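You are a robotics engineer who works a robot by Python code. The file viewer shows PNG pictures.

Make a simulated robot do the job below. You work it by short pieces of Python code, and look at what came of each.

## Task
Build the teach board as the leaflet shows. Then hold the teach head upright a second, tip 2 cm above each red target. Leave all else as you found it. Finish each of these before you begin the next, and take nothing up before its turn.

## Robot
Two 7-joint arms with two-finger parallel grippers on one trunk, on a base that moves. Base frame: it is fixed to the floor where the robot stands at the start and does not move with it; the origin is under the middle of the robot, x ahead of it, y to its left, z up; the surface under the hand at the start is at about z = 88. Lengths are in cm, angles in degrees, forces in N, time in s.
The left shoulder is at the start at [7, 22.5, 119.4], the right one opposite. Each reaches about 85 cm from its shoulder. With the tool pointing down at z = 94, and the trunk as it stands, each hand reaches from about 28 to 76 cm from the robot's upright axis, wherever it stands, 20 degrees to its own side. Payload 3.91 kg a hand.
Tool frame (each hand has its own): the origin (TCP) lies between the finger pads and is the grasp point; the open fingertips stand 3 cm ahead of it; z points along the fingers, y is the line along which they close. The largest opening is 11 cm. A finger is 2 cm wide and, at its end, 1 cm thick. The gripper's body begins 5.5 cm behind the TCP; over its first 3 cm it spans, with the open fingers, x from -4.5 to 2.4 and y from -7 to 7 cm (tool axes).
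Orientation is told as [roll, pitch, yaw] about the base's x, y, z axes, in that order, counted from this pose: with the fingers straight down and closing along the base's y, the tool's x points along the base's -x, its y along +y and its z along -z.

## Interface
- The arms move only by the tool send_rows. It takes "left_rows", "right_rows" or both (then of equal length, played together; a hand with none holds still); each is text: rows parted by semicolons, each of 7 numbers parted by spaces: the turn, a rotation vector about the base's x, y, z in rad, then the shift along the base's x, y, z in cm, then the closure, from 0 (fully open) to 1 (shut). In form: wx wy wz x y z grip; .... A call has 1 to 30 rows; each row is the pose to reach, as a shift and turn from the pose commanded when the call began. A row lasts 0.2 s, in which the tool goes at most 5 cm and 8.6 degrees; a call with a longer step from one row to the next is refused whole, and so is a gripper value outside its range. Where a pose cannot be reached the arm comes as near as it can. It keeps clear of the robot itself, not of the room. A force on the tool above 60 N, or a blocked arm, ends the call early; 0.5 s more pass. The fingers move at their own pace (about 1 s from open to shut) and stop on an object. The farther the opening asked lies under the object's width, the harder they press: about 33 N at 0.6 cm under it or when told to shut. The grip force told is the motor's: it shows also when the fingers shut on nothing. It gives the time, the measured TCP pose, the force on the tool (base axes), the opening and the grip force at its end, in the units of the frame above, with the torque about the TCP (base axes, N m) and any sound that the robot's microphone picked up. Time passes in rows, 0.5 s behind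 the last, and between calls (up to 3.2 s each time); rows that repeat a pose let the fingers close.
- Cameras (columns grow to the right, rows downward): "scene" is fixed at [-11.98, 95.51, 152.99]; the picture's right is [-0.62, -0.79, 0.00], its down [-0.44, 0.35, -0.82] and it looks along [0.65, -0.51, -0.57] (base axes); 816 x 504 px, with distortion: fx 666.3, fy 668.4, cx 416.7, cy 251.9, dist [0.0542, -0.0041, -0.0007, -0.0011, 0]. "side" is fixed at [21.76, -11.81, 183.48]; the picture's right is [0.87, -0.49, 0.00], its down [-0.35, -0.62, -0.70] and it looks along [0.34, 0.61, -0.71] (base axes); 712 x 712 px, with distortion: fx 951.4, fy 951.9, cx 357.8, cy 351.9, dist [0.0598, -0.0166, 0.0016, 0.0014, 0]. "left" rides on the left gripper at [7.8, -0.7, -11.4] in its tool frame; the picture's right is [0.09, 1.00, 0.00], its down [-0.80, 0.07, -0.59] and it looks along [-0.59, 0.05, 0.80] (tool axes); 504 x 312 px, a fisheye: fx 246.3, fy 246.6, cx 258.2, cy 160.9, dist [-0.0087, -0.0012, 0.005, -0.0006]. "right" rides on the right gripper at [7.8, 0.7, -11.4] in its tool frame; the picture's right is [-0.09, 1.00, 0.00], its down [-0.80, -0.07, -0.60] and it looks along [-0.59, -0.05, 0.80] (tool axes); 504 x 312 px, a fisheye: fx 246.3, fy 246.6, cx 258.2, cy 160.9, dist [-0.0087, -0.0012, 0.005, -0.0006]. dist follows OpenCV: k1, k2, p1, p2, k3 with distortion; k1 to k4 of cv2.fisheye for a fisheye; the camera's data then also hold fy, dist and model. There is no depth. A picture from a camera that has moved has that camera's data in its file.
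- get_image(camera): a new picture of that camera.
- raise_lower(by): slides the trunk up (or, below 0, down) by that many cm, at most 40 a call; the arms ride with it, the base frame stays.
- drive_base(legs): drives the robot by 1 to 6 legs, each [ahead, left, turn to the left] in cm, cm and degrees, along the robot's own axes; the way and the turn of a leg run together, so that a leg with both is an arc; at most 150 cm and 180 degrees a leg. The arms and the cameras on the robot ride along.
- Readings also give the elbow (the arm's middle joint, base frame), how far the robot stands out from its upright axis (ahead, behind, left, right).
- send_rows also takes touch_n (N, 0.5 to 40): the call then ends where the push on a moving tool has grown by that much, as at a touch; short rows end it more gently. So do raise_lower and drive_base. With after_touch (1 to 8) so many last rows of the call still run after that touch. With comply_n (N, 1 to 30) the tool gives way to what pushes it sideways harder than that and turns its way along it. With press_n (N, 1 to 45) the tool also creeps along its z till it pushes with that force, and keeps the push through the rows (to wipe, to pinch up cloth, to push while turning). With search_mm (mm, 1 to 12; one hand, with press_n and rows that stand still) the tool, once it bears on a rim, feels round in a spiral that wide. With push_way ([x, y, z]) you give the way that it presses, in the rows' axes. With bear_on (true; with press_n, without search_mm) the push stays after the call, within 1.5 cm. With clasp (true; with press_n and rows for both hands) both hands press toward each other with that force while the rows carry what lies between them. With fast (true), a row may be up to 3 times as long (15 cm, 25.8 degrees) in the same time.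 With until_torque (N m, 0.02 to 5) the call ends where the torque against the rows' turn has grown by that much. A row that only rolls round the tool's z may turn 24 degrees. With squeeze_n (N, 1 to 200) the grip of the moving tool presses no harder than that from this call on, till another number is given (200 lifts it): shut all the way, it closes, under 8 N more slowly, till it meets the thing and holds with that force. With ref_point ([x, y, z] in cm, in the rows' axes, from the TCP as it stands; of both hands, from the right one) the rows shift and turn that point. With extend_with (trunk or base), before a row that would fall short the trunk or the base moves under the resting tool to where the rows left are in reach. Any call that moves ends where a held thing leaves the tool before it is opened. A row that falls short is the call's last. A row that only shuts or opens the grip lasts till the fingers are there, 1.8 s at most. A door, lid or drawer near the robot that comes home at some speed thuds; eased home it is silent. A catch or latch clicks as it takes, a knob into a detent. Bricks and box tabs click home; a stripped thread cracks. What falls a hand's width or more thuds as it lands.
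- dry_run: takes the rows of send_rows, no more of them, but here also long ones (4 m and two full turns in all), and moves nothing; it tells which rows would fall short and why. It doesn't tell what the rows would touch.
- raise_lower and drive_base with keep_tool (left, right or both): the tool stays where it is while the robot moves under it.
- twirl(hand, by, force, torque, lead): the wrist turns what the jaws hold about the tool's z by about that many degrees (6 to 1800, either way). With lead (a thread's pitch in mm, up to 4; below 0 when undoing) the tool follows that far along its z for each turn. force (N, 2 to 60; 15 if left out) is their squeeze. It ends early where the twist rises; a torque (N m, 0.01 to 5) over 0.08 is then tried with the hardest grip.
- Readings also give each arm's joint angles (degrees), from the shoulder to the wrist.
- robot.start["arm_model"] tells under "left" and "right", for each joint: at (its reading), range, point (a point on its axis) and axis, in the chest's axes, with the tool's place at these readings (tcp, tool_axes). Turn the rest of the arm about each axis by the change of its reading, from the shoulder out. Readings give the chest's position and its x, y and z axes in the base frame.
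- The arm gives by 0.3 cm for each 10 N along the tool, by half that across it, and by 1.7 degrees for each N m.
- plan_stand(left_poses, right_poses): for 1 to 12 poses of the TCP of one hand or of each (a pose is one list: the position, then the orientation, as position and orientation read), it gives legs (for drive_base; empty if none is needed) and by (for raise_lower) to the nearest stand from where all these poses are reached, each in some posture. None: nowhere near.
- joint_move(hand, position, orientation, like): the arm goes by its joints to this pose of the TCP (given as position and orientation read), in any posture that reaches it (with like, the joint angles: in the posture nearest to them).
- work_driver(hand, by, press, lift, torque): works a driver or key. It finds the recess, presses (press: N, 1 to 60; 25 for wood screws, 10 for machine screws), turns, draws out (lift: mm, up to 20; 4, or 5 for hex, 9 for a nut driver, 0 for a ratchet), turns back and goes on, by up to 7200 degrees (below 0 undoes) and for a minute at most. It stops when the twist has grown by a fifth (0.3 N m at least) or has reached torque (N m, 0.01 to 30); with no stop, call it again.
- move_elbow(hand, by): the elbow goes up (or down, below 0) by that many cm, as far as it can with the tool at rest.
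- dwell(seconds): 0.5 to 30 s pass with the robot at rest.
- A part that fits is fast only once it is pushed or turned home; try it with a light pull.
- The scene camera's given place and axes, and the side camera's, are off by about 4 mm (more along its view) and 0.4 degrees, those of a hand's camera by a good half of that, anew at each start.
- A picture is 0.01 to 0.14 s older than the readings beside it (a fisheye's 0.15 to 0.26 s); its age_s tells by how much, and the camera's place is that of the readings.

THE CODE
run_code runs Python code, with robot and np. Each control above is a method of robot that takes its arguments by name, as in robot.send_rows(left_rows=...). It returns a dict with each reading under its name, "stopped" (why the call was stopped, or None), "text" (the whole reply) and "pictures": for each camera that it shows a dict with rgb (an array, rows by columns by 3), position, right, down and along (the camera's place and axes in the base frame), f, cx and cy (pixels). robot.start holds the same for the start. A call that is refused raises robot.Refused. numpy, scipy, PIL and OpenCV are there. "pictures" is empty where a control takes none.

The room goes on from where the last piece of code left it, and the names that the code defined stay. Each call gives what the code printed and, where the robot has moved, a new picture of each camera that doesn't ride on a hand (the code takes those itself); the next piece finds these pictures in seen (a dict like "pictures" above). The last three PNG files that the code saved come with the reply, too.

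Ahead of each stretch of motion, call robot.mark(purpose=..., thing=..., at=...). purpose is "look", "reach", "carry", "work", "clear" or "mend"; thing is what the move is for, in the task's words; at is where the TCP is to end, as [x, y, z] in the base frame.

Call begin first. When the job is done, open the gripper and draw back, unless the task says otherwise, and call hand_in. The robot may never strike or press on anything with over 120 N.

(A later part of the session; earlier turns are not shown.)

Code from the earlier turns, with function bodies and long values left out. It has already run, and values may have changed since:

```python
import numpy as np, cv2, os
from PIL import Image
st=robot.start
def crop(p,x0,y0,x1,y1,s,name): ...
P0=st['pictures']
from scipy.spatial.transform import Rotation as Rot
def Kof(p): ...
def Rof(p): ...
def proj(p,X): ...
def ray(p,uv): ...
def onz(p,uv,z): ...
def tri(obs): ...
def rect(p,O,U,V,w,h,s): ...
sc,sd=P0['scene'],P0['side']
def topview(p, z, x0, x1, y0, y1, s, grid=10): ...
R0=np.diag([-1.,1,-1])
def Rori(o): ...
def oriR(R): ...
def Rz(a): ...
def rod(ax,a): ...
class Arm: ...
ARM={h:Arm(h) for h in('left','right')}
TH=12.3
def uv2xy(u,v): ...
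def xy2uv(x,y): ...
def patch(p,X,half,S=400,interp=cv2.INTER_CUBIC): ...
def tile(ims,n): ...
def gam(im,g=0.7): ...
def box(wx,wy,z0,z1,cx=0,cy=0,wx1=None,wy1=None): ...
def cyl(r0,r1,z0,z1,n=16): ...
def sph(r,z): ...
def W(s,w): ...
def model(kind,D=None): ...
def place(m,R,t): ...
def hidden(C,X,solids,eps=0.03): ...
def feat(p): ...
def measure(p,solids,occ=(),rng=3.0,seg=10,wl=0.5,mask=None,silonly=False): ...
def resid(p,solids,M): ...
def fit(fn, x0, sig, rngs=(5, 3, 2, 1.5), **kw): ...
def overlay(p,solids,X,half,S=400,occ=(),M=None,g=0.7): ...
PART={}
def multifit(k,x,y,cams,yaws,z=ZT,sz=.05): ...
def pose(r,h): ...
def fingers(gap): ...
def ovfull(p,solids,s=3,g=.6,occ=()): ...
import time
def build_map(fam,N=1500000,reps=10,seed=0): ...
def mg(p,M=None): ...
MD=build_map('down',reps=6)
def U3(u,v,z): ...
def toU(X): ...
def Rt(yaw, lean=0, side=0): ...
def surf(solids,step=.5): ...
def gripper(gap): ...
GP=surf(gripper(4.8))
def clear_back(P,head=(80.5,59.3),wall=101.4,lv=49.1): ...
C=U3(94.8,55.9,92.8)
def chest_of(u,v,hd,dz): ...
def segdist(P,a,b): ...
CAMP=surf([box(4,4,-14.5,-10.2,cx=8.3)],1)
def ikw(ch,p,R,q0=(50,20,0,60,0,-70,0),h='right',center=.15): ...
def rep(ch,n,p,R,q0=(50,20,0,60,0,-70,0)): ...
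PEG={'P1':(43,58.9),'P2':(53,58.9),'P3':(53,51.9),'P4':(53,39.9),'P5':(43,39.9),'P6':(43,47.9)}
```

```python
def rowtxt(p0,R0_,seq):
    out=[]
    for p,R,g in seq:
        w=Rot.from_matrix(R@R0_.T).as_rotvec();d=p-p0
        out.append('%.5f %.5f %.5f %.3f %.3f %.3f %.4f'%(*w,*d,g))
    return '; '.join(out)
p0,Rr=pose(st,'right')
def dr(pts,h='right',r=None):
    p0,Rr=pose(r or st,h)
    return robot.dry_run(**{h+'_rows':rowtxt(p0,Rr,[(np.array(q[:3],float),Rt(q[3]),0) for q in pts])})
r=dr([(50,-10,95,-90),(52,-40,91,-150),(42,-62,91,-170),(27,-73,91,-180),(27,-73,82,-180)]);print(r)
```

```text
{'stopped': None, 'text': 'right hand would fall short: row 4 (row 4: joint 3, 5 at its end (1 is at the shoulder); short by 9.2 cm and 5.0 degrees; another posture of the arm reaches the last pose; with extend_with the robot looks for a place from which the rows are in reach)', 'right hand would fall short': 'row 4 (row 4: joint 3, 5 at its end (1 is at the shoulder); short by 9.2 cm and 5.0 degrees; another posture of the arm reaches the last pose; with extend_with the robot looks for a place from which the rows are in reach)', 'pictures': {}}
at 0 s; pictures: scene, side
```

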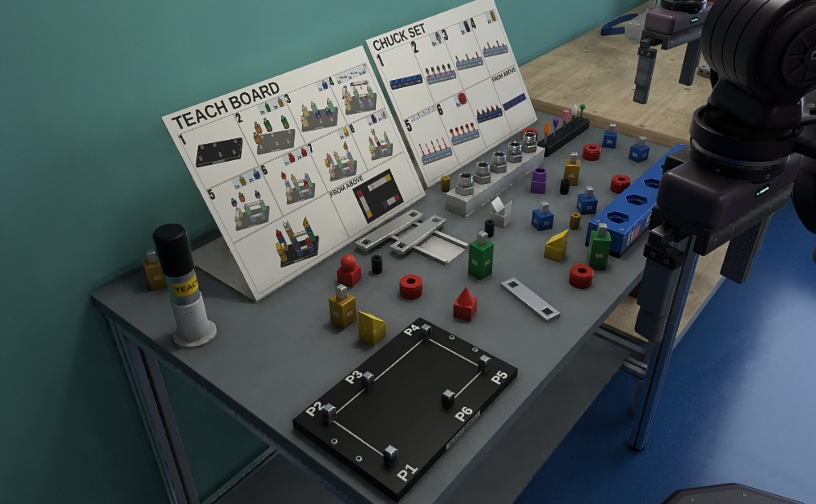

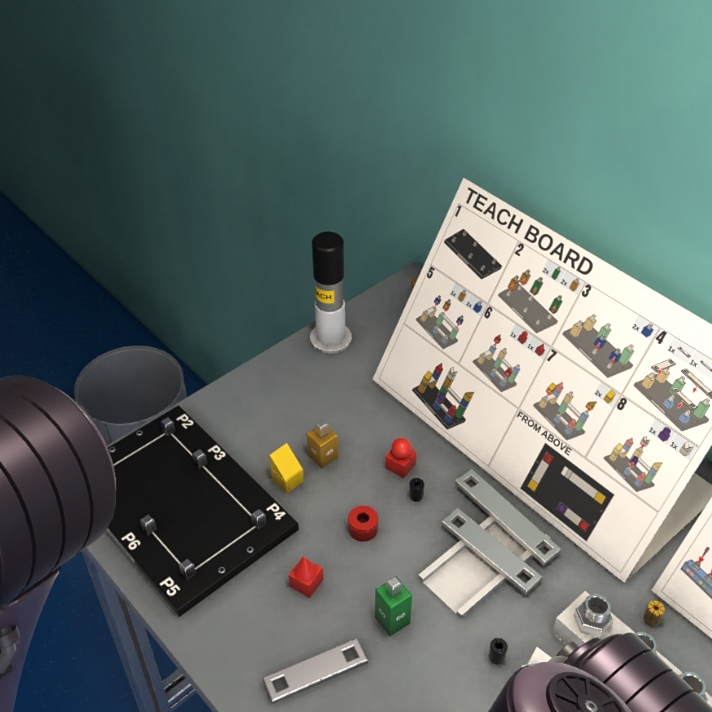

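```python
t0=time.time()
def ok(pts,h='right',r=None):
    t=dr(pts,h,r)['text'];return 'fall short' not in t,t
print(ok([(48,-12,100,-170)]),time.time()-t0)
for zh,zp in[(104,91.5),(94,81.5)]:
    ys=np.arange(20,-69,-6);print('%4d'%zp,' '.join('%3d'%y for y in ys))
    for x in range(72,19,-4):
        row=[]
        for y in ys:
            if np.hypot(x-6.7,y+22.7)>66.5 or np.hypot(x-6.7,y+22.7)<18: row.append('  .');continue
            o,t=ok([(48,-12,zh,-170),(x,y,zh,-170),(x,y,zp,-170)])
            row.append('  #' if o else ('  h' if 'row 2' in t and 'row 3' not in t and '2, 3' not in t and '2 to 3' not in t else '  -'))
        print('%4d'%x,' '.join(row))
    print(time.time()-t0,t)
```

```text
(True, 'every row is in reach') 0.2632324695587158
  91  20  14   8   2  -4 -10 -16 -22 -28 -34 -40 -46 -52 -58 -64
  72   .   .   .   .   .   .   -   -   -   -   .   .   .   .   .
  68   .   .   .   -   -   -   -   -   -   -   -   -   .   .   .
  64   .   .   -   -   #   #   #   #   #   #   h   -   -   .   .
  60   .   -   -   #   #   #   #   #   #   #   #   #   -   -   .
  56   -   -   h   #   #   #   #   #   #   #   #   #   #   -   -
  52   -   -   #   #   #   #   #   #   #   #   #   #   #   h   -
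  48   -   h   #   #   #   #   #   #   #   #   #   #   h   h   h
  44   -   #   #   #   #   #   #   #   #   #   h   -   -   -   -
  40   -   #   #   #   #   #   #   #   #   #   -   -   -   -   -
  36   -   #   #   #   #   #   #   #   #   -   -   -   -   -   -
  32   -   #   #   #   #   #   #   #   #   -   -   -   -   -   -
  28   -   #   #   #   #   #   -   -   -   -   -   -   -   -   -
  24   -   #   #   #   #   -   -   .   -   -   -   -   -   -   -
  20   -   -   -   -   -   -   .   .   .   .   -   -   -   -   -
86.33627510070801 right hand would fall short: row 2, 3 (row 2: joint 3, 5 at its end (1 is at the shoulder); short by 36.4 cm and 0.0 degrees; another posture of the arm reaches the last pose; with extend_with the robot looks for a place from which the rows are in reach)
  81  20  14   8   2  -4 -10 -16 -22 -28 -34 -40 -46 -52 -58 -64
  72   .   .   .   .   .   .   -   -   -   -   .   .   .   .   .
  68   .   .   .   -   -   -   -   -   -   -   -   -   .   .   .
  64   .   .   -   -   #   #   #   #   #   #   #   -   -   .   .
  60   .   -   -   #   #   #   #   #   #   #   #   #   #   -   .
  56   -   -   -   #   #   #   #   #   #   #   #   #   #   #   -
  52   -   -   #   #   #   #   #   #   #   #   #   #   #   #   -
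  48   -   -   #   #   #   #   #   #   #   #   #   #   #   #   #
  44   -   #   #   #   #   #   #   #   #   #   #   #   #   #   #
  40   -   #   #   #   #   #   #   #   #   #   #   h   h   h   #
  36   -   #   #   #   #   #   #   #   #   #   h   -   -   -   -
  32   -   #   #   #   #   #   #   #   #   h   -   -   -   -   -
  28   -   #   #   #   #   #   h   -   h   -   -   -   -   -   -
  24   -   #   #   #   #   h   -   .   -   -   -   -   -   -   -
  20   -   -   -   h   h   -   .   .   .   .   -   -   -   -   -
171.18734622001648 right hand would fall short: row 2, 3 (row 2: joint 3, 5 at its end (1 is at the shoulder); short by 32.6 cm and 0.0 degrees; another posture of the arm reaches the last pose; with extend_with the robot looks for a place from which the rows are in reach)
at 0 s; pictures: scene, side
```

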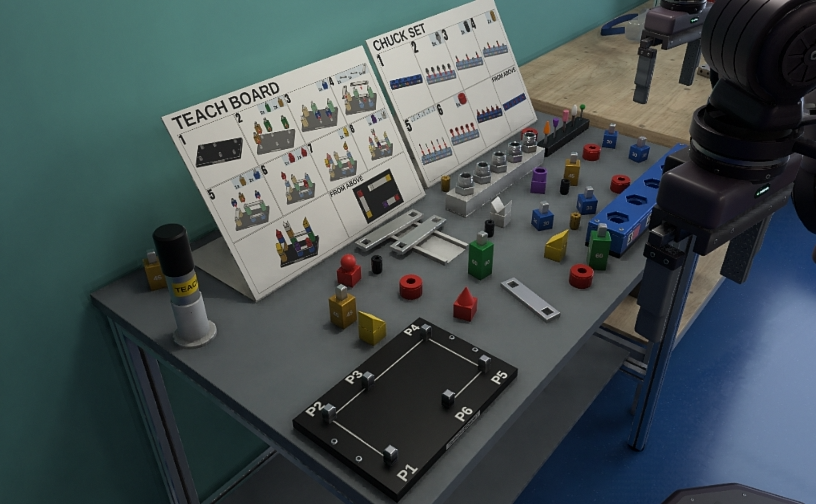

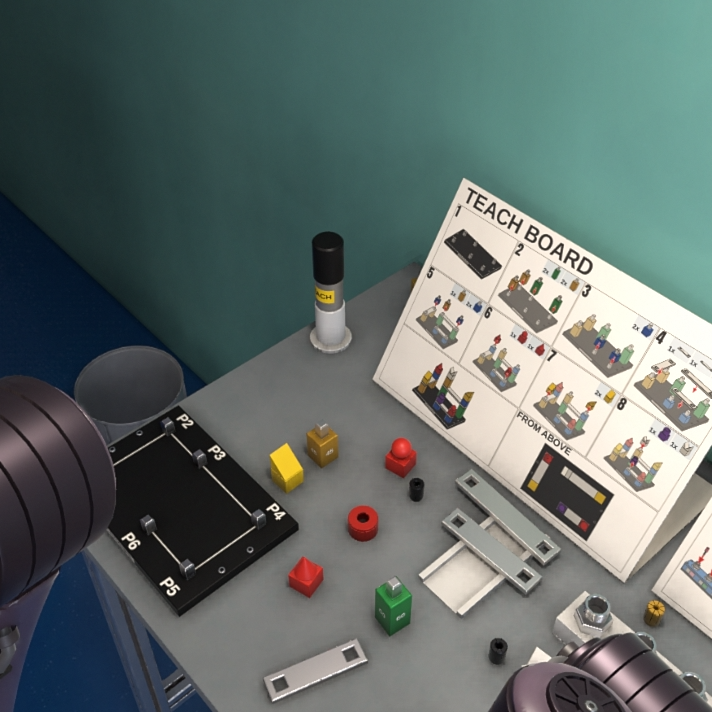

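```python
POLY=np.array([(24,13),(44,14.5),(52,9),(60,2.5),(64,-4),(65.5,-22),(64,-40),(60,-52),(56,-58),(48,-64),(43,-64),(43,-46),(39,-40),(33,-32),(31,-22),(27,-12),(24,-4)],float)
def polymargin(P):
    d=np.full(len(P),1e9);ins=np.zeros(len(P),bool)
    for a,b in zip(POLY,np.roll(POLY,-1,0)):
        d=np.minimum(d,segdist(P,a,b))
        with np.errstate(all='ignore'): ins^=((a[1]>P[:,1])!=(b[1]>P[:,1]))&(P[:,0]<a[0]+(P[:,1]-a[1])*(b[0]-a[0])/(b[1]-a[1]))
    return np.where(ins,d,-d)
LOC={n:xy2uv(p['x']-.5,p['y']+.1) for n,p in PART.items() if n not in('gBr','oBr','bBr','yBr','purr')}
LOC.update({k:np.array(v)-[.3,0] for k,v in PEG.items()})
LOC.update(M12=(LOC['P1']+LOC['P2'])/2,M34=(LOC['P3']+LOC['P4'])/2,M56=(LOC['P5']+LOC['P6'])/2,head=np.array([80.2,59.3]))
SG=np.stack(np.meshgrid(np.arange(-8,10.1,1.5),np.arange(-12,72,1.5),np.arange(-70,76,3),indexing='ij'),-1).reshape(-1,3)
def relp(S,P):
    d=np.asarray(P)-S[:,:2];a=np.radians(S[:,2]);return np.c_[d[:,0]*np.cos(a)+d[:,1]*np.sin(a),-d[:,0]*np.sin(a)+d[:,1]*np.cos(a)]
MGN={(n,h):polymargin(relp(SG,P)*[1,1 if h=='R' else -1]) for n,P in LOC.items() for h in 'LR'}
def bits(a): return int.from_bytes(np.packbits(a).tobytes(),'big')
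def search(m0,arms='LR'):
    B={k:bits(v>=m0) for k,v in MGN.items()}
    for h in 'LR':B[('oC',h)]=0
    steps=[[('g','P3'),('g','P4'),('o','P1'),('o','P2')],[('b','P5'),('b','P6')],[('LM','M12'),('LL','M34'),('LS','M56')],[('o','P3'),('b','P2'),('b','P4')],[('cone','P2'),('ball','P5')],[('y','P1'),('y','P4')],[('pur','P6'),('V','P3')]]
    pool={'g':['gA','gB'],'o':['oA','oB','oC'],'b':['bA','bB','bC','bD'],'y':['yA','yB']}
    S=[(0,0,frozenset(),frozenset(),())]
    for si,stp in enumerate(steps):
        for _ in stp:
            N={}
            for c,b,used,done,hist in S:
                for k,t in stp:
                    if (si,t) in done:continue
                    for n in pool.get(k,[k]):
                        if n in used:continue
                        for h in arms:
                            cc,bb,hh=c,b,hist
                            for e in(n,t):
                                x=bb&B[(e,h)]
                                if x:bb=x
                                else:cc+=1;bb=B[(e,h)];hh=hh+('|',)
                                hh=hh+((e,h),)
                            N.setdefault((used|{n},done|{(si,t)}),{}).setdefault(bb,[]).append((cc,hh))
            S=[]
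            for (u_,d_),dd in N.items():
                L=sorted([(min(v)[0],-bin(b).count('1'),b,min(v)[1]) for b,v in dd.items()]);keep=[]
                for c,_,b,hh in L:
                    if c>L[0][0]:break
                    if not any(b&k==b for k in keep): keep.append(b);S.append((c,b,u_,d_,hh))
    return sorted(S,key=lambda s:(s[0],-bin(s[1]).count('1')))
def show(hist):
    grp=[[]]
    for e in hist:
        if e=='|':grp.append([])
        else:grp[-1].append(e)
    for g in grp[1:]:
        m=np.min([MGN[e] for e in g],0);i=m.argmax();print('  ',SG[i],round(m[i],1),' '.join(a+'/'+b for a,b in g))
for arms in('R','LR'):
  for m0 in(1,2.5):
    t0=time.time();S=search(m0,arms);print(arms,m0,S[0][0],time.time()-t0);show(S[0][4])
```

```text
Traceback (most recent call last):
  File "code20", line 55, in <module>
    t0=time.time();S=search(m0,arms);print(arms,m0,S[0][0],time.time()-t0);show(S[0][4])
                     ~~~~~~^^^^^^^^^
  File "code20", line 41, in search
    L=sorted([(min(v)[0],-bin(b).count('1'),b,min(v)[1]) for b,v in dd.items()]);keep=[]
               ~~~^^^
TypeError: '<' not supported between instances of 'str' and 'tuple'
at 0 s; pictures: none, as the robot has not moved
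```

```python
def search(m0,arms='LR'):
    B={k:bits(v>=m0) for k,v in MGN.items()}
    for h in 'LR':B[('oC',h)]=0
    steps=[[('g','P3'),('g','P4'),('o','P1'),('o','P2')],[('b','P5'),('b','P6')],[('LM','M12'),('LL','M34'),('LS','M56')],[('o','P3'),('b','P2'),('b','P4')],[('cone','P2'),('ball','P5')],[('y','P1'),('y','P4')],[('pur','P6'),('V','P3')]]
    pool={'g':['gA','gB'],'o':['oA','oB','oC'],'b':['bA','bB','bC','bD'],'y':['yA','yB']}
    S=[(0,0,frozenset(),frozenset(),())]
    for si,stp in enumerate(steps):
        for _ in stp:
            N={}
            for c,b,used,done,hist in S:
                for k,t in stp:
                    if (si,t) in done:continue
                    for n in pool.get(k,[k]):
                        if n in used:continue
                        for h in arms:
                            cc,bb,hh=c,b,hist
                            for e in(n,t):
                                x=bb&B[(e,h)]
                                if x:bb=x
                                else:cc+=1;bb=B[(e,h)];hh=hh+('|',)
                                hh=hh+((e,h),)
                            d=N.setdefault((used|{n},done|{(si,t)}),{})
                            if bb not in d or d[bb][0]>cc:d[bb]=(cc,hh)
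            S=[]
            for (u_,d_),dd in N.items():
                L=sorted([(v[0],-b.bit_count(),b,v[1]) for b,v in dd.items()],key=lambda z:z[:2]);keep=[]
                for c,_,b,hh in L:
                    if c>L[0][0]:break
                    if not any(b&k==b for k in keep): keep.append(b);S.append((c,b,u_,d_,hh))
    return sorted(S,key=lambda s:(s[0],-s[1].bit_count()))
for arms in('R','LR'):
  for m0 in(0,1.5,3):
    t0=time.time();S=search(m0,arms);print(arms,m0,S[0][0],time.time()-t0);show(S[0][4])
```

```text
R 0 6 0.022231578826904297
   [10.  58.5 44. ] -3.8 oC/R
   [ 10.  57. -13.] 2.4 P1/R gA/R P3/R gB/R P4/R oA/R P2/R bB/R P5/R
   [ 10. -12.   5.] 15.0 bD/R
   [10. 45.  2.] 0.8 P6/R LM/R M12/R LL/R M34/R LS/R M56/R oB/R P3/R bA/R P2/R
   [10.  28.5 -1. ] 2.0 bC/R P4/R cone/R
   [10. 48. -1.] 1.9 P2/R ball/R P5/R yA/R P1/R yB/R P4/R pur/R P6/R V/R P3/R
R 1.5 6 0.01968693733215332
   [10.  58.5 44. ] -3.8 oC/R
   [ 10.  57. -13.] 2.4 P1/R gA/R P3/R gB/R P4/R oA/R P2/R bB/R P5/R
   [ 10. -12.   5.] 15.0 bD/R
   [ 1.  25.5 35. ] 2.8 P6/R LM/R M12/R LL/R M34/R LS/R M56/R
   [10.  28.5 -1. ] 2.0 bC/R P4/R oB/R
   [10. 48. -1.] 1.9 P3/R bA/R P2/R cone/R P2/R ball/R P5/R yA/R P1/R yB/R P4/R pur/R P6/R V/R P3/R
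R 3 9 0.020488262176513672
   [10.  58.5 44. ] -3.8 oC/R
   [  8.5  58.5 -13. ] 3.2 P1/R gA/R P3/R gB/R P4/R oA/R P2/R bA/R P5/R
   [ 10. -12. -10.] 17.5 bC/R
   [10.  40.5 20. ] 8.6 P6/R LM/R M12/R LL/R M34/R
   [10.  40.5  2. ] 4.3 LS/R M56/R oB/R P3/R
   [ 10. -12.   5.] 15.0 bD/R
   [ 8.5 52.5 -4. ] 4.3 P2/R bB/R P4/R cone/R P2/R
   [ 5.5 21.  50. ] 9.0 ball/R P5/R yA/R P1/R
   [10.  43.5 -1. ] 4.5 yB/R P4/R pur/R P6/R V/R P3/R
LR 0 5 0.05757474899291992
   [ 10.   55.5 -46. ] -3.8 oC/L
   [10. -3. 11.] 0.9 P1/L gA/L P3/L gB/L P4/L oA/L P2/L bB/L P5/L bD/R
   [10. 45.  2.] 0.8 P6/R LM/R M12/R LL/R M34/R LS/R M56/R oB/R P3/R bA/R P2/R
   [ 8.5 28.5 -1. ] 0.8 bC/R P4/R cone/L P2/L ball/L P5/L yA/L P1/L yB/R P4/R pur/R
   [ 8.5 48.   2. ] 9.4 P6/R V/R P3/R
LR 1.5 5 0.048304080963134766
   [ 10.   55.5 -46. ] -3.8 oC/L
   [ 4. 15.  5.] 1.7 P1/L gA/L P3/L gB/L P4/L oA/L P2/L bC/R
   [10.  34.5  8. ] 2.6 P5/R bA/R P6/R LL/R M34/R LS/R M56/R
   [10.  -1.5  8. ] 2.0 LM/L M12/L bB/L P2/L bD/R
   [10.  40.5  2. ] 2.7 P4/R oB/R P3/R cone/L P2/L ball/R P5/R yA/L P1/L yB/R P4/R pur/R P6/R V/R P3/R
LR 3 8 0.05543255805969238
   [ 10.   55.5 -46. ] -3.8 oC/L
   [  7.  51. -10.] 4.0 P1/L gA/R P3/R gB/R P4/R oA/L P2/L bA/R P5/R bB/R P6/R LS/R M56/R
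   [10.  40.5 20. ] 8.7 LM/R M12/R LL/R M34/R
   [  8.5 -12.  -46. ] 17.3 bC/L
   [5.5 6.  5. ] 8.6 P2/L bD/R
   [10. 42. -1.] 3.6 P4/R oB/R P3/R cone/L P2/L
   [ -0.5  43.5 -40. ] 3.5 ball/L P5/L yA/L P4/L yB/L
   [10. 42.  5.] 5.8 P1/L pur/R P6/R V/R P3/R
at 0 s; pictures: none, as the robot has not moved
```

```python
POLYA=POLY.copy()
POLYB=np.array([(24,13),(44,14.5),(52,9),(60,2.5),(64,-4),(64,-34),(57,-50),(52,-50),(48,-44),(44,-37),(36,-30),(31,-22),(27,-12),(24,-4)],float)
SG=np.stack(np.meshgrid(np.arange(-8,15.1,1.),np.arange(-14,72,1.),np.arange(-70,76,2),indexing='ij'),-1).reshape(-1,3)
SG=SG[(np.hypot(38.3-SG[:,0],np.maximum(np.abs(SG[:,1]-60)-2,0))>28.3)]
MGN={}
for n,P in LOC.items():
    POLY=POLYB if n[0] in 'PM' else POLYA
    for h in 'LR': MGN[(n,h)]=polymargin(relp(SG,P)*[1,1 if h=='R' else -1])
POLY=POLYA
for arms in('L','LR'):
  for m0 in(0.5,1.5,2.5):
    t0=time.time();S=search(m0,arms);print(arms,m0,S[0][0],time.time()-t0);show(S[0][4])
def best(ev):
    m=np.min([MGN[e] for e in ev],0);i=m.argmax();print(SG[i],round(m[i],1),{a+'/'+b:round(MGN[(a,b)][i],1) for a,b in ev})
Rr_=lambda s:[(n,'R') for n in s.split()];Ll_=lambda s:[(n,'L') for n in s.split()]
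best(Rr_('P2 P3 P4 P5 P6 gA oA bA bB LS LM LL oB cone ball yA yB pur V M12 M34 M56 P1'))
best(Rr_('P2 P3 P4 P5 P6 gA oA bA bB LS LM LL oB cone ball yA yB pur V M12 M34 M56 P1 gB'))
best(Ll_('P1')+Rr_('P2 P3 P4 P5 P6 gA oA bA bB gB'))
best(Ll_('P1 P2 P3 P4 gA gB oA P5 P6 bA bB LS M56'))
```

```text
L 0.5 11 0.05645942687988281
   [ 15. -14.  14.] 1.6 gB/L P4/L oB/L
   [15. -2. 24.] 0.8 P1/L gA/L P3/L oA/L P2/L bA/L P6/L
   [ 15.  -8. -46.] 18.3 bC/L
   [15.  0. 20.] 2.0 P5/L LM/L M12/L LS/L M56/L
   [15. -3. 12.] 0.6 LL/L M34/L bB/L P4/L
   [ 15. -13. -50.] 17.0 bD/L
   [  6.  59. -12.] 18.2 P2/L
   [ 15.  41. -36.] -0.3 oC/L
   [15.  8. 22.] 0.7 P3/L cone/L P2/L ball/L P5/L yA/L P1/L yB/L P4/L
   [ 15.  -9. -16.] 17.9 pur/L
   [15. -6. 24.] 2.3 P6/L V/L P3/L
L 1.5 11 0.052120208740234375
   [ 15.  41. -36.] -0.3 oC/L
   [14.  6. 24.] 2.5 P1/L gA/L P3/L gB/L P4/L oA/L P2/L
   [ 15.  -8. -46.] 18.3 bC/L
   [ 10. -14.  22.] 3.9 P5/L bB/L P6/L LS/L M56/L
   [15. 16.  2.] 2.9 LL/L M34/L LM/L
   [14. -1. 20.] 2.7 M12/L bA/L P2/L
   [ 15. -13. -50.] 17.0 bD/L
   [ 15. -14.  14.] 1.6 P4/L oB/L
   [15. 18. 18.] 1.6 P3/L cone/L P2/L ball/L P5/L yA/L P1/L
   [ 14. -14.  14.] 2.7 yB/L P4/L pur/L
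   [15. -6. 24.] 2.3 P6/L V/L P3/L
L 2.5 14 0.0579376220703125
   [ 15.  -3. -28.] 18.4 oB/L
   [12.  5. 16.] 6.2 P2/L gA/L P3/L gB/L P4/L
   [ 15.  41. -36.] -0.3 oC/L
   [ -4.  59. -12.] 18.2 P1/L
   [ 15.  -8. -46.] 18.3 bC/L
   [ 10. -14.  22.] 3.9 P5/L bB/L P6/L LS/L M56/L
   [15. 16.  2.] 2.9 LL/L M34/L LM/L
   [14. -1. 20.] 2.7 M12/L bA/L P2/L
   [ 15. -13. -50.] 17.0 bD/L
   [15. 10. 16.] 2.8 P4/L oA/L P3/L cone/L P2/L ball/L P5/L yA/L P4/L yB/L
   [ -4.  59. -12.] 18.2 P1/L
   [15. -5. 18.] 5.4 V/L P3/L
   [ 15.  -9. -16.] 17.9 pur/L
   [ -4.  48. -12.] 18.2 P6/L
LR 0.5 5 0.16482019424438477
   [ 15.  41. -36.] -0.3 oC/L
   [ 6. 27.  2.] 0.7 P1/L gA/L P3/L gB/R P4/R oA/L P2/L bB/R P5/R bC/R
   [11. 45.  2.] 1.3 P6/R LM/R M12/R LL/R M34/R LS/R M56/R oB/R P3/R bA/R P2/R
   [13. 25.  2.] 0.7 bD/R P4/R cone/L P2/L ball/L P5/L yB/R P4/R yA/L
   [ 9. 41.  6.] 6.0 P1/L pur/R P6/R V/R P3/R
LR 1.5 6 0.1762542724609375
   [ 15.  41. -36.] -0.3 oC/L
   [  8.  52. -12.] 4.4 P1/L gA/R P3/R gB/R P4/R oA/L P2/L bB/R P6/R
   [ 15.  34. -12.] 1.6 bC/R P5/R LM/L
   [13. 41.  0.] 3.0 M12/L LL/R M34/R LS/R M56/R oB/R P3/R bA/R P4/R
   [ 15. -13. -50.] 17.0 bD/L
   [10. 39.  4.] 2.9 P2/L cone/L P2/L ball/R P5/R yA/L P1/L yB/R P4/R pur/R P6/R V/R P3/R
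LR 2.5 6 0.16960597038269043
   [ 15.  41. -36.] -0.3 oC/L
   [  8.  52. -12.] 4.4 P1/L gA/R P3/R gB/R P4/R oA/L P2/L bA/R P5/R bB/R P6/R LS/R M56/R
   [11. 42. 18.] 9.0 LM/R M12/R LL/R M34/R
   [ 15.  -8. -46.] 18.3 bC/L
   [ 5. 11.  8.] 6.1 P2/L bD/R
   [10. 39.  4.] 2.9 P4/R oB/R P3/R cone/L P2/L ball/R P5/R yA/L P1/L yB/R P4/R pur/R P6/R V/R P3/R
[11. 47. -2.] 0.2 {'P2/R': np.float64(0.9), 'P3/R': np.float64(7.9), 'P4/R': np.float64(16.2), 'P5/R': np.float64(6.7), 'P6/R': np.float64(7.6), 'gA/R': np.float64(14.5), 'oA/R': np.float64(6.4), 'bA/R': np.float64(4.5), 'bB/R': np.float64(0.3), 'LS/R': np.float64(4.7), 'LM/R': np.float64(5.0), 'LL/R': np.float64(0.3), 'oB/R': np.float64(0.2), 'cone/R': np.float64(12.7), 'ball/R': np.float64(3.4), 'yA/R': np.float64(10.3), 'yB/R': np.float64(2.6), 'pur/R': np.float64(3.3), 'V/R': np.float64(10.5), 'M12/R': np.float64(0.7), 'M34/R': np.float64(13.0), 'M56/R': np.float64(7.8), 'P1/R': np.float64(0.5)}
[11. 48. -6.] -1.3 {'P2/R': np.float64(-1.0), 'P3/R': np.float64(6.0), 'P4/R': np.float64(15.9), 'P5/R': np.float64(7.6), 'P6/R': np.float64(7.5), 'gA/R': np.float64(16.6), 'oA/R': np.float64(4.2), 'bA/R': np.float64(8.3), 'bB/R': np.float64(4.1), 'LS/R': np.float64(6.6), 'LM/R': np.float64(3.5), 'LL/R': np.float64(-1.3), 'oB/R': np.float64(-0.1), 'cone/R': np.float64(14.4), 'ball/R': np.float64(2.5), 'yA/R': np.float64(8.4), 'yB/R': np.float64(5.8), 'pur/R': np.float64(1.8), 'V/R': np.float64(8.4), 'M12/R': np.float64(-0.8), 'M34/R': np.float64(11.4), 'M56/R': np.float64(8.0), 'P1/R': np.float64(-0.7), 'gB/R': np.float64(-0.9)}
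[  9.  56. -12.] 2.4 {'P1/L': np.float64(5.8), 'P2/R': np.float64(2.4), 'P3/R': np.float64(8.0), 'P4/R': np.float64(15.9), 'P5/R': np.float64(9.9), 'P6/R': np.float64(10.6), 'gA/R': np.float64(11.8), 'oA/R': np.float64(3.4), 'bA/R': np.float64(5.5), 'bB/R': np.float64(2.7), 'gB/R': np.float64(3.1)}
[15. -7. 22.] -1.8 {'P1/L': np.float64(-1.8), 'P2/L': np.float64(-1.2), 'P3/L': np.float64(3.8), 'P4/L': np.float64(11.4), 'gA/L': np.float64(15.6), 'gB/L': np.float64(7.0), 'oA/L': np.float64(-0.8), 'P5/L': np.float64(2.4), 'P6/L': np.float64(0.2), 'bA/L': np.float64(7.3), 'bB/L': np.float64(-1.1), 'LS/L': np.float64(10.7), 'M56/L': np.float64(0.7)}
at 0 s; pictures: none, as the robot has not moved
```

```python
lc=P0['left']
a=gam(np.array(Image.fromarray(sc['rgb'][230:504,480:816]).resize((336*4,274*4),Image.LANCZOS)),.55)
Image.fromarray(a).save('a.png')
a=gam(np.array(Image.fromarray(sd['rgb'][500:712,50:260]).resize((210*5,212*5),Image.LANCZOS)),.55)
Image.fromarray(a).save('b.png')
a=gam(np.array(Image.fromarray(lc['rgb'][0:170,80:350]).resize((270*5,170*5),Image.LANCZOS)),.7)
Image.fromarray(a).save('c.png')
```

```text
at 0 s; pictures: a.png, b.png, c.png
```

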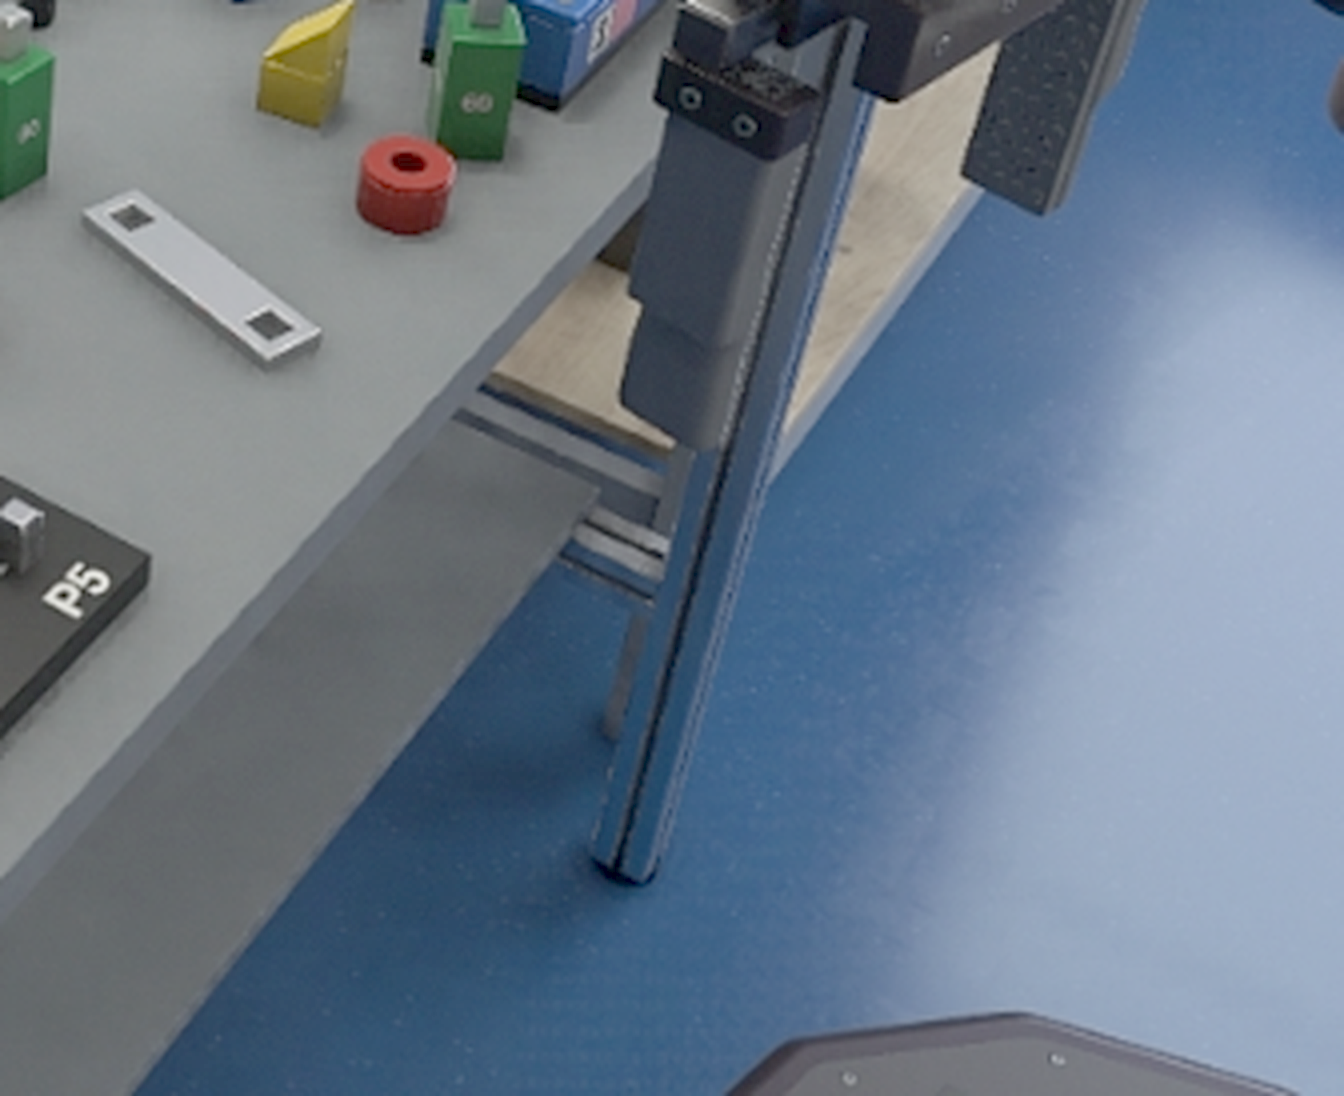

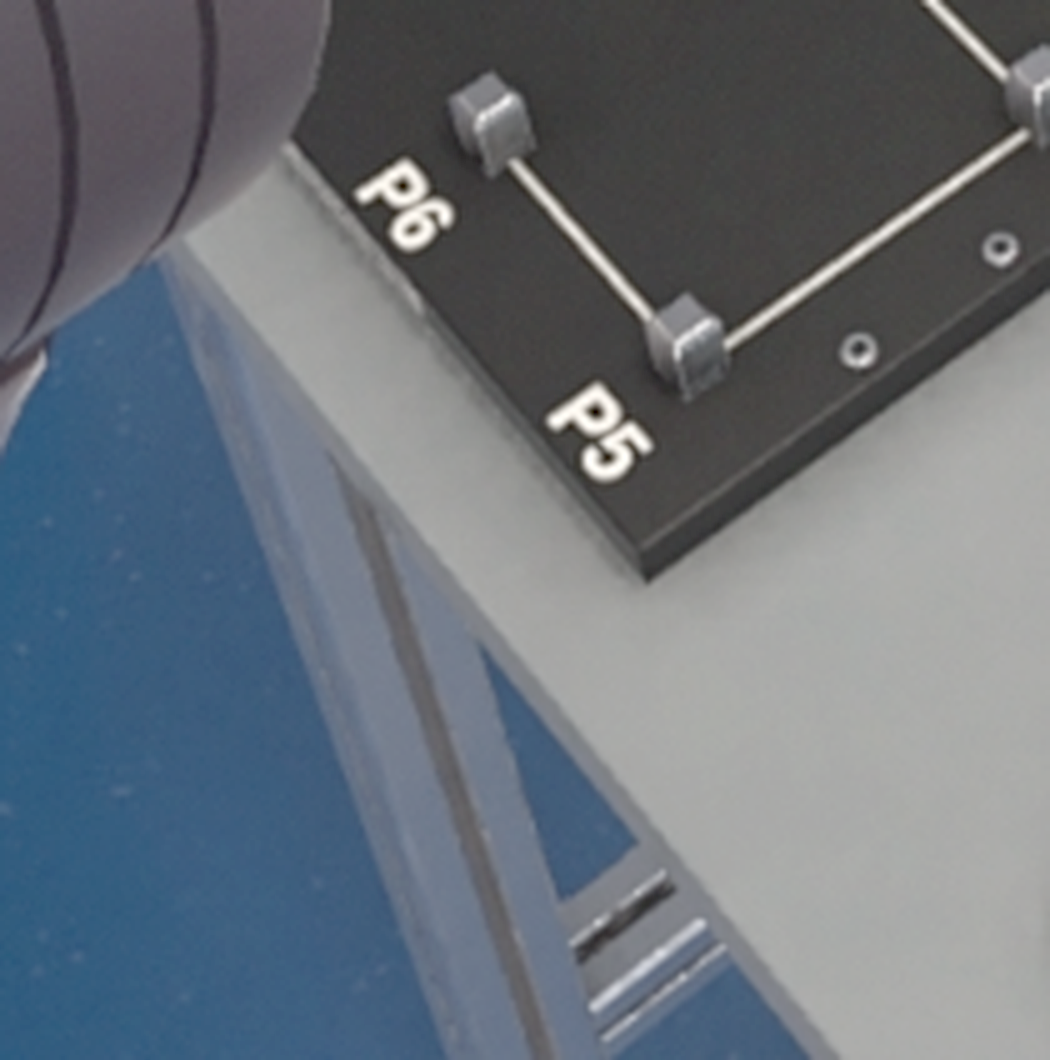

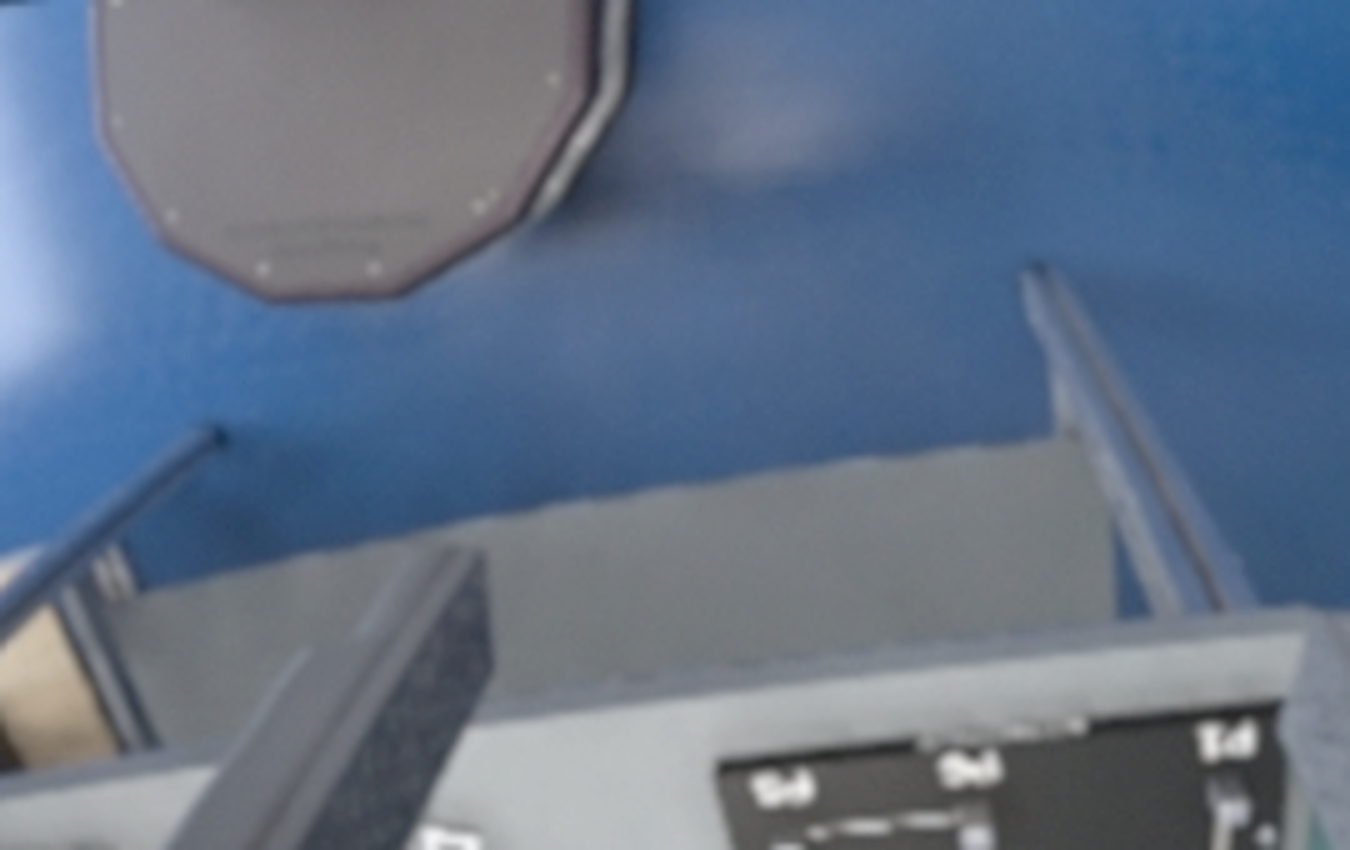

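```python
X,e=tri([(sc,(480+598/4,230+488/4)),(lc,(80+108/5,603/5))]);print('shelf corner',np.round(toU(X),1),e)
print('right foot',toU(onz(sc,(480+625/4,230+875/4),0)),toU(onz(lc,(80+220/5,437/5),0)),'left foot',toU(onz(lc,(80+1037/5,268/5),0)))
X,e=tri([(sc,(480+1025/4,230+1013/4)),(lc,(80+160/5,240/5))]);print('base vertex',X,e)
for uv in[(160,240),(265,302),(405,297),(530,215),(590,90),(100,135)]:print(np.round(onz(lc,(80+uv[0]/5,uv[1]/5),X[2]),1))
# leg edges in side view, assuming v=57.5..61.5
def onv(p,uv,v):
    r=toU(ray(p,uv)[0]);c=toU(p['position']);return c+r*(v-c[1])/r[1]
for uv in[(165,262),(445,1055),(480,640),(600,1040)]:print([np.round(onv(sd,(50+uv[0]/5,500+uv[1]/5),v),1) for v in(57.5,61.5)])
print('table edge',toU(onz(sd,(50+185/5,500+240/5),88)),toU(onz(sd,(50+838/5,500+1055/5),88)),toU(onz(sd,(180,403),88)))
def local(stand,X,R):
    c,Rc=chest_of(*stand);return Rc.T@(X-c)+[.25,.16,119.26],Rc.T@R
def drs(h,stand,poses):
    p0,Rr=pose(st,h);seq=[local(stand,X,R)+(0,) for X,R in poses]
    return robot.dry_run(**{h+'_rows':rowtxt(p0,Rr,seq)})['text']
for stand in[(15,42,-45,8),(15,42,-45,14),(13,45,-45,10),(10,55,-46,10),(16,41,-40,10)]:
  for dy,ln in[(0,5),(-8,7),(-12,10)]:
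    R=Rt(-11.5+dy,ln)
    print(stand,dy,ln,drs('left',stand,[(U3(70,72,120),R),(U3(90,61,113),R),(U3(94.8,57,100),R),(C,R)])[:150])
```

```text
shelf corner [ 46.5 -35.2  36.1] [array([0.7, 0.8]), array([-0. ,  0.5])]
right foot [ 40.16355288 -40.0469297    0.        ] [ 41.24902566 -38.64292874   0.        ] left foot [38.81107251 60.77057238  0.        ]
base vertex [ 17.72911284 -15.7044748   29.35656973] [array([-0.2, -0.1]), array([-0. , -0.1])]
[ 17.8 -15.7  29.4]
[24.5 -4.8 29.4]
[24.6  9.4 29.4]
[17.3 21.  29.4]
[ 6.5 26.  29.4]
[  6.9 -21.6  29.4]
[array([37.5, 57.5, 79.1]), array([38.5, 61.5, 73.4])]
[array([37.3, 57.5, 33.8]), array([38.3, 61.5, 25.7])]
[array([42.3, 57.5, 54.1]), array([43.5, 61.5, 47. ])]
[array([42.2, 57.5, 27.7]), array([43.5, 61.5, 19.2])]
table edge [36.50554286 51.42138571 88.        ] [36.54874687 25.46508841 88.        ] [57.28988899 63.081963   88.        ]
(15, 42, -45, 8) 0 5 left hand would fall short: row 4 (row 4: joint 3, 7 at its end (1 is at the shoulder); short by 1.3 cm and 0.0 degrees; another posture of the arm re
(15, 42, -45, 8) -8 7 every row is in reach
(15, 42, -45, 8) -12 10 every row is in reach
(15, 42, -45, 14) 0 5 left hand would fall short: row 4 (row 4: joint 3, 7 at its end (1 is at the shoulder); short by 7.0 cm and 0.0 degrees; another posture of the arm re
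(15, 42, -45, 14) -8 7 left hand would fall short: row 4 (row 4: joint 3, 7 at its end (1 is at the shoulder); short by 3.1 cm and 0.0 degrees; another posture of the arm re
(15, 42, -45, 14) -12 10 left hand would fall short: row 4 (row 4: joint 3, 7 at its end (1 is at the shoulder); short by 0.6 cm and 0.0 degrees; another posture of the arm re
(13, 45, -45, 10) 0 5 left hand would fall short: row 3, 4 (row 3: joint 3, 7 at its end (1 is at the shoulder); short by 1.3 cm and 0.0 degrees; another posture of the arm
(13, 45, -45, 10) -8 7 left hand would fall short: row 4 (row 4: joint 3, 7 at its end (1 is at the shoulder); short by 4.6 cm and 0.0 degrees; another posture of the arm re
(13, 45, -45, 10) -12 10 left hand would fall short: row 4 (row 4: joint 3, 7 at its end (1 is at the shoulder); short by 1.3 cm and 0.0 degrees; another posture of the arm re
(10, 55, -46, 10) 0 5 left hand would fall short: row 3, 4 (row 3: joint 3, 7 at its end (1 is at the shoulder); short by 12.1 cm and 0.0 degrees; another posture of the ar
(10, 55, -46, 10) -8 7 left hand would fall short: row 3, 4 (row 3: joint 3, 7 at its end (1 is at the shoulder); short by 7.9 cm and 0.0 degrees; another posture of the arm
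(10, 55, -46, 10) -12 10 left hand would fall short: row 3, 4 (row 3: joint 3, 7 at its end (1 is at the shoulder); short by 5.3 cm and 0.0 degrees; another posture of the arm
(16, 41, -40, 10) 0 5 left hand would fall short: row 4 (row 4: joint 3, 7 at its end (1 is at the shoulder); short by 6.1 cm and 0.0 degrees; another posture of the arm re
(16, 41, -40, 10) -8 7 left hand would fall short: row 4 (row 4: joint 3, 7 at its end (1 is at the shoulder); short by 0.8 cm and 0.0 degrees; another posture of the arm re
(16, 41, -40, 10) -12 10 every row is in reach
at 0 s; pictures: scene, side
```

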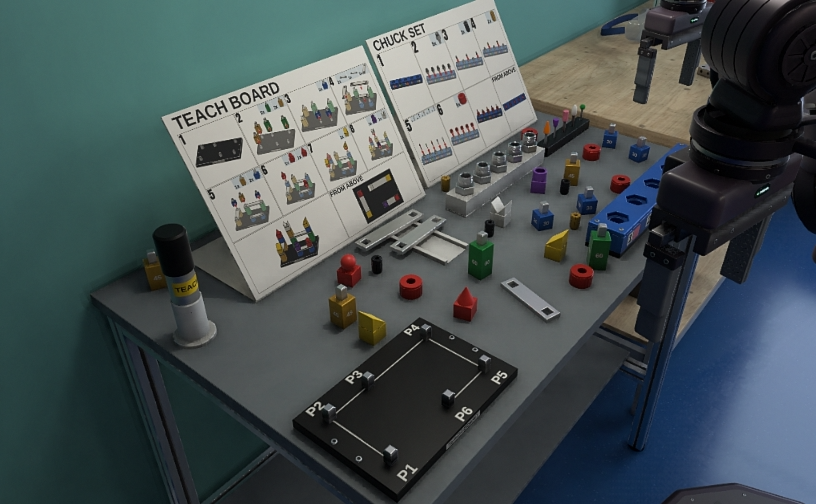

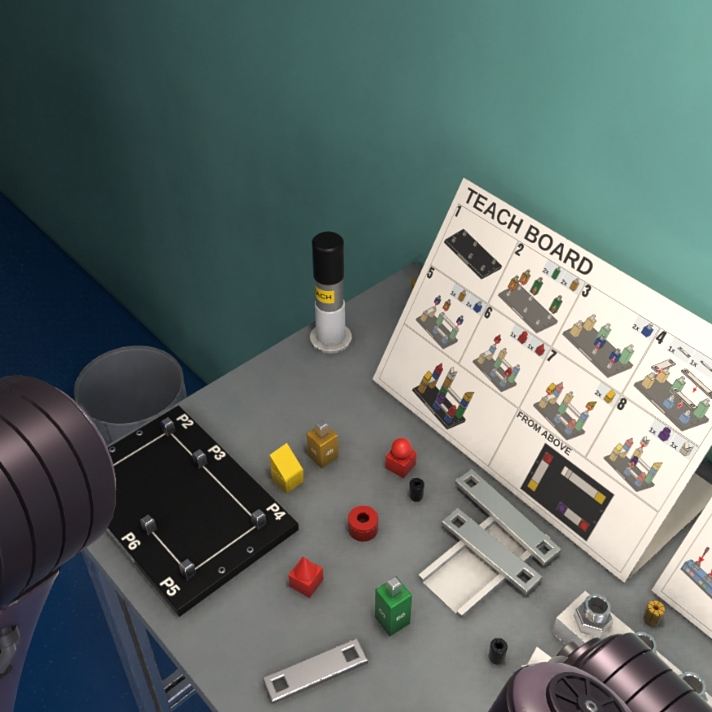

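```python
def armpts(P):
    return np.vstack([P[i]+np.linspace(0,1,12)[:,None]*(P[j]-P[i]) for i,j in[(3,4),(4,5)]])
qL=np.array([130,0,140,50,40,70,150.])
for stand in[(15,42,-45,8),(17,37,-38,8),(17,37,-45,8),(17,37,-45,3),(17,37,-45,13),(17,34,-32,8),(16,39,-42,8)]:
  for dy,ln in[(-8,7),(-14,10)]:
    R=Rt(-11.5+dy,ln);ch=chest_of(*stand)
    for X in(C,U3(93.5,58,103)):
        q,e,P,dc=ikw(ch,X,R,qL,'left');A=ARM['left']
        print(stand,dy,ln,'e%.2f'%e,np.round(q).astype(int),'m',int(np.minimum(q-A.rng[:,0],A.rng[:,1]-q).min()),'J5',np.round(toU(P[4])),'el',np.round(toU(P[3])),'arm clr',clear_back(armpts(P))-5,'cam %.1f'%dc)
```

```text
(15, 42, -45, 8) -8 7 e0.00 [109  40 146  56  32  38 169] m 1 J5 [ 88.  59. 117.] el [ 65.  52. 133.] arm clr [3.6 6.9 3. ] cam 5.2
(15, 42, -45, 8) -8 7 e0.00 [134  39 141  70  16  46 153] m 6 J5 [ 86.  60. 126.] el [ 62.  55. 142.] arm clr [ 4.9 13.7  8. ] cam 5.2
(15, 42, -45, 8) -14 10 e0.00 [110  41 146  58  32  35 162] m 1 J5 [ 87.  60. 117.] el [ 65.  53. 133.] arm clr [4.2 6.3 3.8] cam 5.2
(15, 42, -45, 8) -14 10 e0.00 [134  39 138  71  23  43 151] m 9 J5 [ 85.  61. 126.] el [ 62.  55. 142.] arm clr [ 5.5 13.3  8.7] cam 5.2
(17, 37, -38, 8) -8 7 e0.00 [107  35 146  57  35  37 169] m 1 J5 [ 88.  59. 117.] el [ 66.  50. 133.] arm clr [3.6 6.9 3. ] cam 5.2
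(17, 37, -38, 8) -8 7 e0.00 [130  35 142  70  22  46 154] m 5 J5 [ 86.  60. 126.] el [ 63.  53. 142.] arm clr [ 4.9 13.7  8. ] cam 5.2
(17, 37, -38, 8) -14 10 e0.00 [109  36 146  58  35  34 161] m 1 J5 [ 87.  60. 117.] el [ 66.  51. 133.] arm clr [4.2 6.3 3.8] cam 5.2
(17, 37, -38, 8) -14 10 e0.00 [130  34 139  70  29  42 152] m 8 J5 [ 85.  61. 126.] el [ 63.  53. 142.] arm clr [ 5.5 13.3  8.7] cam 5.2
(17, 37, -45, 8) -8 7 e0.00 [117  46 146  63  23  38 155] m 1 J5 [ 88.  58. 117.] el [ 67.  51. 135.] arm clr [3.6 6.9 3. ] cam 5.2
(17, 37, -45, 8) -8 7 e0.00 [139  41 134  74  17  45 148] m 13 J5 [ 86.  60. 127.] el [ 63.  52. 143.] arm clr [ 4.9 13.7  8. ] cam 5.2
(17, 37, -45, 8) -14 10 e0.00 [116  46 143  64  29  34 152] m 3 J5 [ 87.  59. 117.] el [ 67.  51. 135.] arm clr [4.2 6.3 3.8] cam 5.2
(17, 37, -45, 8) -14 10 e0.00 [138  41 131  74  25  42 146] m 16 J5 [ 85.  61. 127.] el [ 63.  52. 143.] arm clr [ 5.5 13.3  8.7] cam 5.2
(17, 37, -45, 3) -8 7 e0.00 [128  44 142  68  19  42 152] m 5 J5 [ 87.  58. 117.] el [ 65.  51. 134.] arm clr [3.6 6.7 3. ] cam 5.2
(17, 37, -45, 3) -8 7 e0.00 [145  38 131  74  17  50 148] m 16 J5 [ 85.  59. 126.] el [ 62.  52. 140.] arm clr [ 4.9 13.7  8. ] cam 5.0
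(17, 37, -45, 3) -14 10 e0.00 [127  44 139  69  25  38 149] m 8 J5 [ 87.  59. 117.] el [ 65.  51. 134.] arm clr [4.2 6.1 3.8] cam 5.2
(17, 37, -45, 3) -14 10 e0.00 [145  38 127  75  25  47 147] m 19 J5 [ 85.  61. 126.] el [ 62.  52. 140.] arm clr [ 5.5 13.3  8.7] cam 5.2
(17, 37, -45, 13) -8 7 e0.00 [101  45 146  54  36  32 169] m 1 J5 [ 88.  59. 118.] el [ 68.  49. 135.] arm clr [3.6 7.1 3. ] cam 5.2
(17, 37, -45, 13) -8 7 e0.00 [131  45 138  71  19  41 149] m 8 J5 [ 86.  60. 127.] el [ 65.  52. 145.] arm clr [ 4.9 13.7  8. ] cam 5.2
(17, 37, -45, 13) -14 10 e0.00 [102  46 146  56  37  29 161] m 1 J5 [ 88.  60. 117.] el [ 68.  50. 135.] arm clr [4.2 6.5 3.8] cam 5.2
(17, 37, -45, 13) -14 10 e0.00 [130  44 135  72  26  37 146] m 11 J5 [ 86.  61. 127.] el [ 65.  52. 145.] arm clr [ 5.5 13.3  8.7] cam 5.2
(17, 34, -32, 8) -8 7 e0.73 [104  30 146  52  38  36 171] m 1 J5 [ 87.  59. 117.] el [ 65.  50. 132.] arm clr [4.4 6.4 3. ] cam 5.2
(17, 34, -32, 8) -8 7 e0.00 [124  32 146  63  26  48 158] m 1 J5 [ 86.  60. 126.] el [ 62.  52. 140.] arm clr [ 4.9 13.7  8. ] cam 5.1
(17, 34, -32, 8) -14 10 e0.00 [102  32 146  49  43  35 169] m 1 J5 [ 88.  60. 117.] el [ 65.  51. 131.] arm clr [4.2 6.3 3.8] cam 5.2
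(17, 34, -32, 8) -14 10 e0.00 [124  32 143  64  33  44 155] m 3 J5 [ 85.  62. 126.] el [ 62.  52. 140.] arm clr [ 5.5 13.3  8.7] cam 5.2
(16, 39, -42, 8) -8 7 e0.00 [109  39 146  57  32  38 168] m 1 J5 [ 88.  59. 117.] el [ 66.  51. 133.] arm clr [3.6 6.9 3. ] cam 5.2
(16, 39, -42, 8) -8 7 e0.00 [133  38 141  70  19  46 153] m 6 J5 [ 86.  60. 126.] el [ 62.  54. 142.] arm clr [ 4.9 13.7  8. ] cam 5.2
(16, 39, -42, 8) -14 10 e0.00 [110  40 146  59  33  35 160] m 1 J5 [ 87.  60. 117.] el [ 66.  52. 134.] arm clr [4.2 6.3 3.8] cam 5.2
(16, 39, -42, 8) -14 10 e0.00 [133  38 137  71  26  43 150] m 9 J5 [ 85.  61. 126.] el [ 62.  54. 142.] arm clr [ 5.5 13.3  8.7] cam 5.2
at 0 s; pictures: none, as the robot has not moved
```

```python
LOG=[];LAST=[st];SHOTS=[]
def keep(r):
    LAST[0]=r;LOG.append({k:v for k,v in r.items() if k!='pictures'});return r
def shot(cam,tag=''):
    r=robot.get_image(camera=cam);p=r['pictures'][cam];p['tag']=tag;p['cam']=cam
    rr=r if 'left_position' in r else LAST[0]
    if cam in('left','right'): p['tcp'],p['Rt']=pose(rr,cam)
    p['stand']=STAND[0];SHOTS.append(p);return p
STAND=[0]
for k,p in P0.items():
    p['cam']=k;p['tag']='start';p['stand']=0
    if k in('left','right'):p['tcp'],p['Rt']=pose(st,k)
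    SHOTS.append(p)
def leg_to(u,v,hd):
    x,y,h=LAST[0]['robot x, y, heading'];d=(Rz(-h)@np.r_[uv2xy(u,v)-[x,y],0])[:2];th=np.radians(hd+TH-h)
    V=np.eye(2) if abs(th)<1e-4 else np.array([[np.sin(th),-(1-np.cos(th))],[1-np.cos(th),np.sin(th)]])/th
    a=np.linalg.solve(V,d);return [round(float(a[0]),2),round(float(a[1]),2),round(float(np.degrees(th)),2)]
def where():
    x,y,h=LAST[0]['robot x, y, heading'];return np.round(xy2uv(x,y),1),round(h-TH,1)
L=leg_to(16.3,37,-48);print(L)
robot.mark(purpose='reach',thing='ochre post 45 behind the teach head',at=[float(v) for v in np.round(U3(59.3,65.2,120.9),1)])
r=keep(robot.drive_base(legs=[L]));STAND[0]+=1;print(r['text']);print(where())
a=shot('left','L1');b=shot('right','L1')
Image.fromarray(np.vstack([cv2.resize(gam(p['rgb'],.8),None,fx=2.5,fy=2.5,interpolation=cv2.INTER_CUBIC) for p in(a,b)])).save('a.png')
```

```text
[-4.55, 40.94, -35.8]
t: 3.5
left_position: [44.41, 76.38, 120.79]
left_orientation: [-0.1, 0.1, -36.1]
left_force: [-0.3, -0.3, 0.5]
left_torque: [0.0, -0.03, 0.01]
left_finger_gap: 10.99
left_gripper_force: 0.0
left_joint angles: [154.2, -7.5, 62.4, 121.3, 58.5, 67.2, 117.3]
left_elbow: [35.75, 45.07, 146.66]
right_position: [44.43, 14.19, 115.55]
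right_orientation: [-0.2, 0.1, -36.0]
right_force: [0.0, 0.1, 0.3]
right_torque: [-0.04, -0.01, 0.02]
right_finger_gap: 11.01
right_gripper_force: 0.0
right_joint angles: [157.0, 1.1, -132.7, 96.5, -40.3, 62.4, -172.2]
right_elbow: [11.83, 10.75, 146.32]
trunk travel left (down, up): [-68.9, 25.1]
robot x, y, heading: [8.34, 40.16, -36.1]
stands out: [48.9, 26.5, 57.7, 29.0]
chest position: [8.73, 39.9, 119.32]
chest axes: [[0.8084, -0.5886, -0.0025], [0.5886, 0.8084, -0.0017], [0.0031, -0.0001, 1.0]]
(array([16.7, 37.5]), -48.4)
at 3 s; pictures: scene, side, a.png
```

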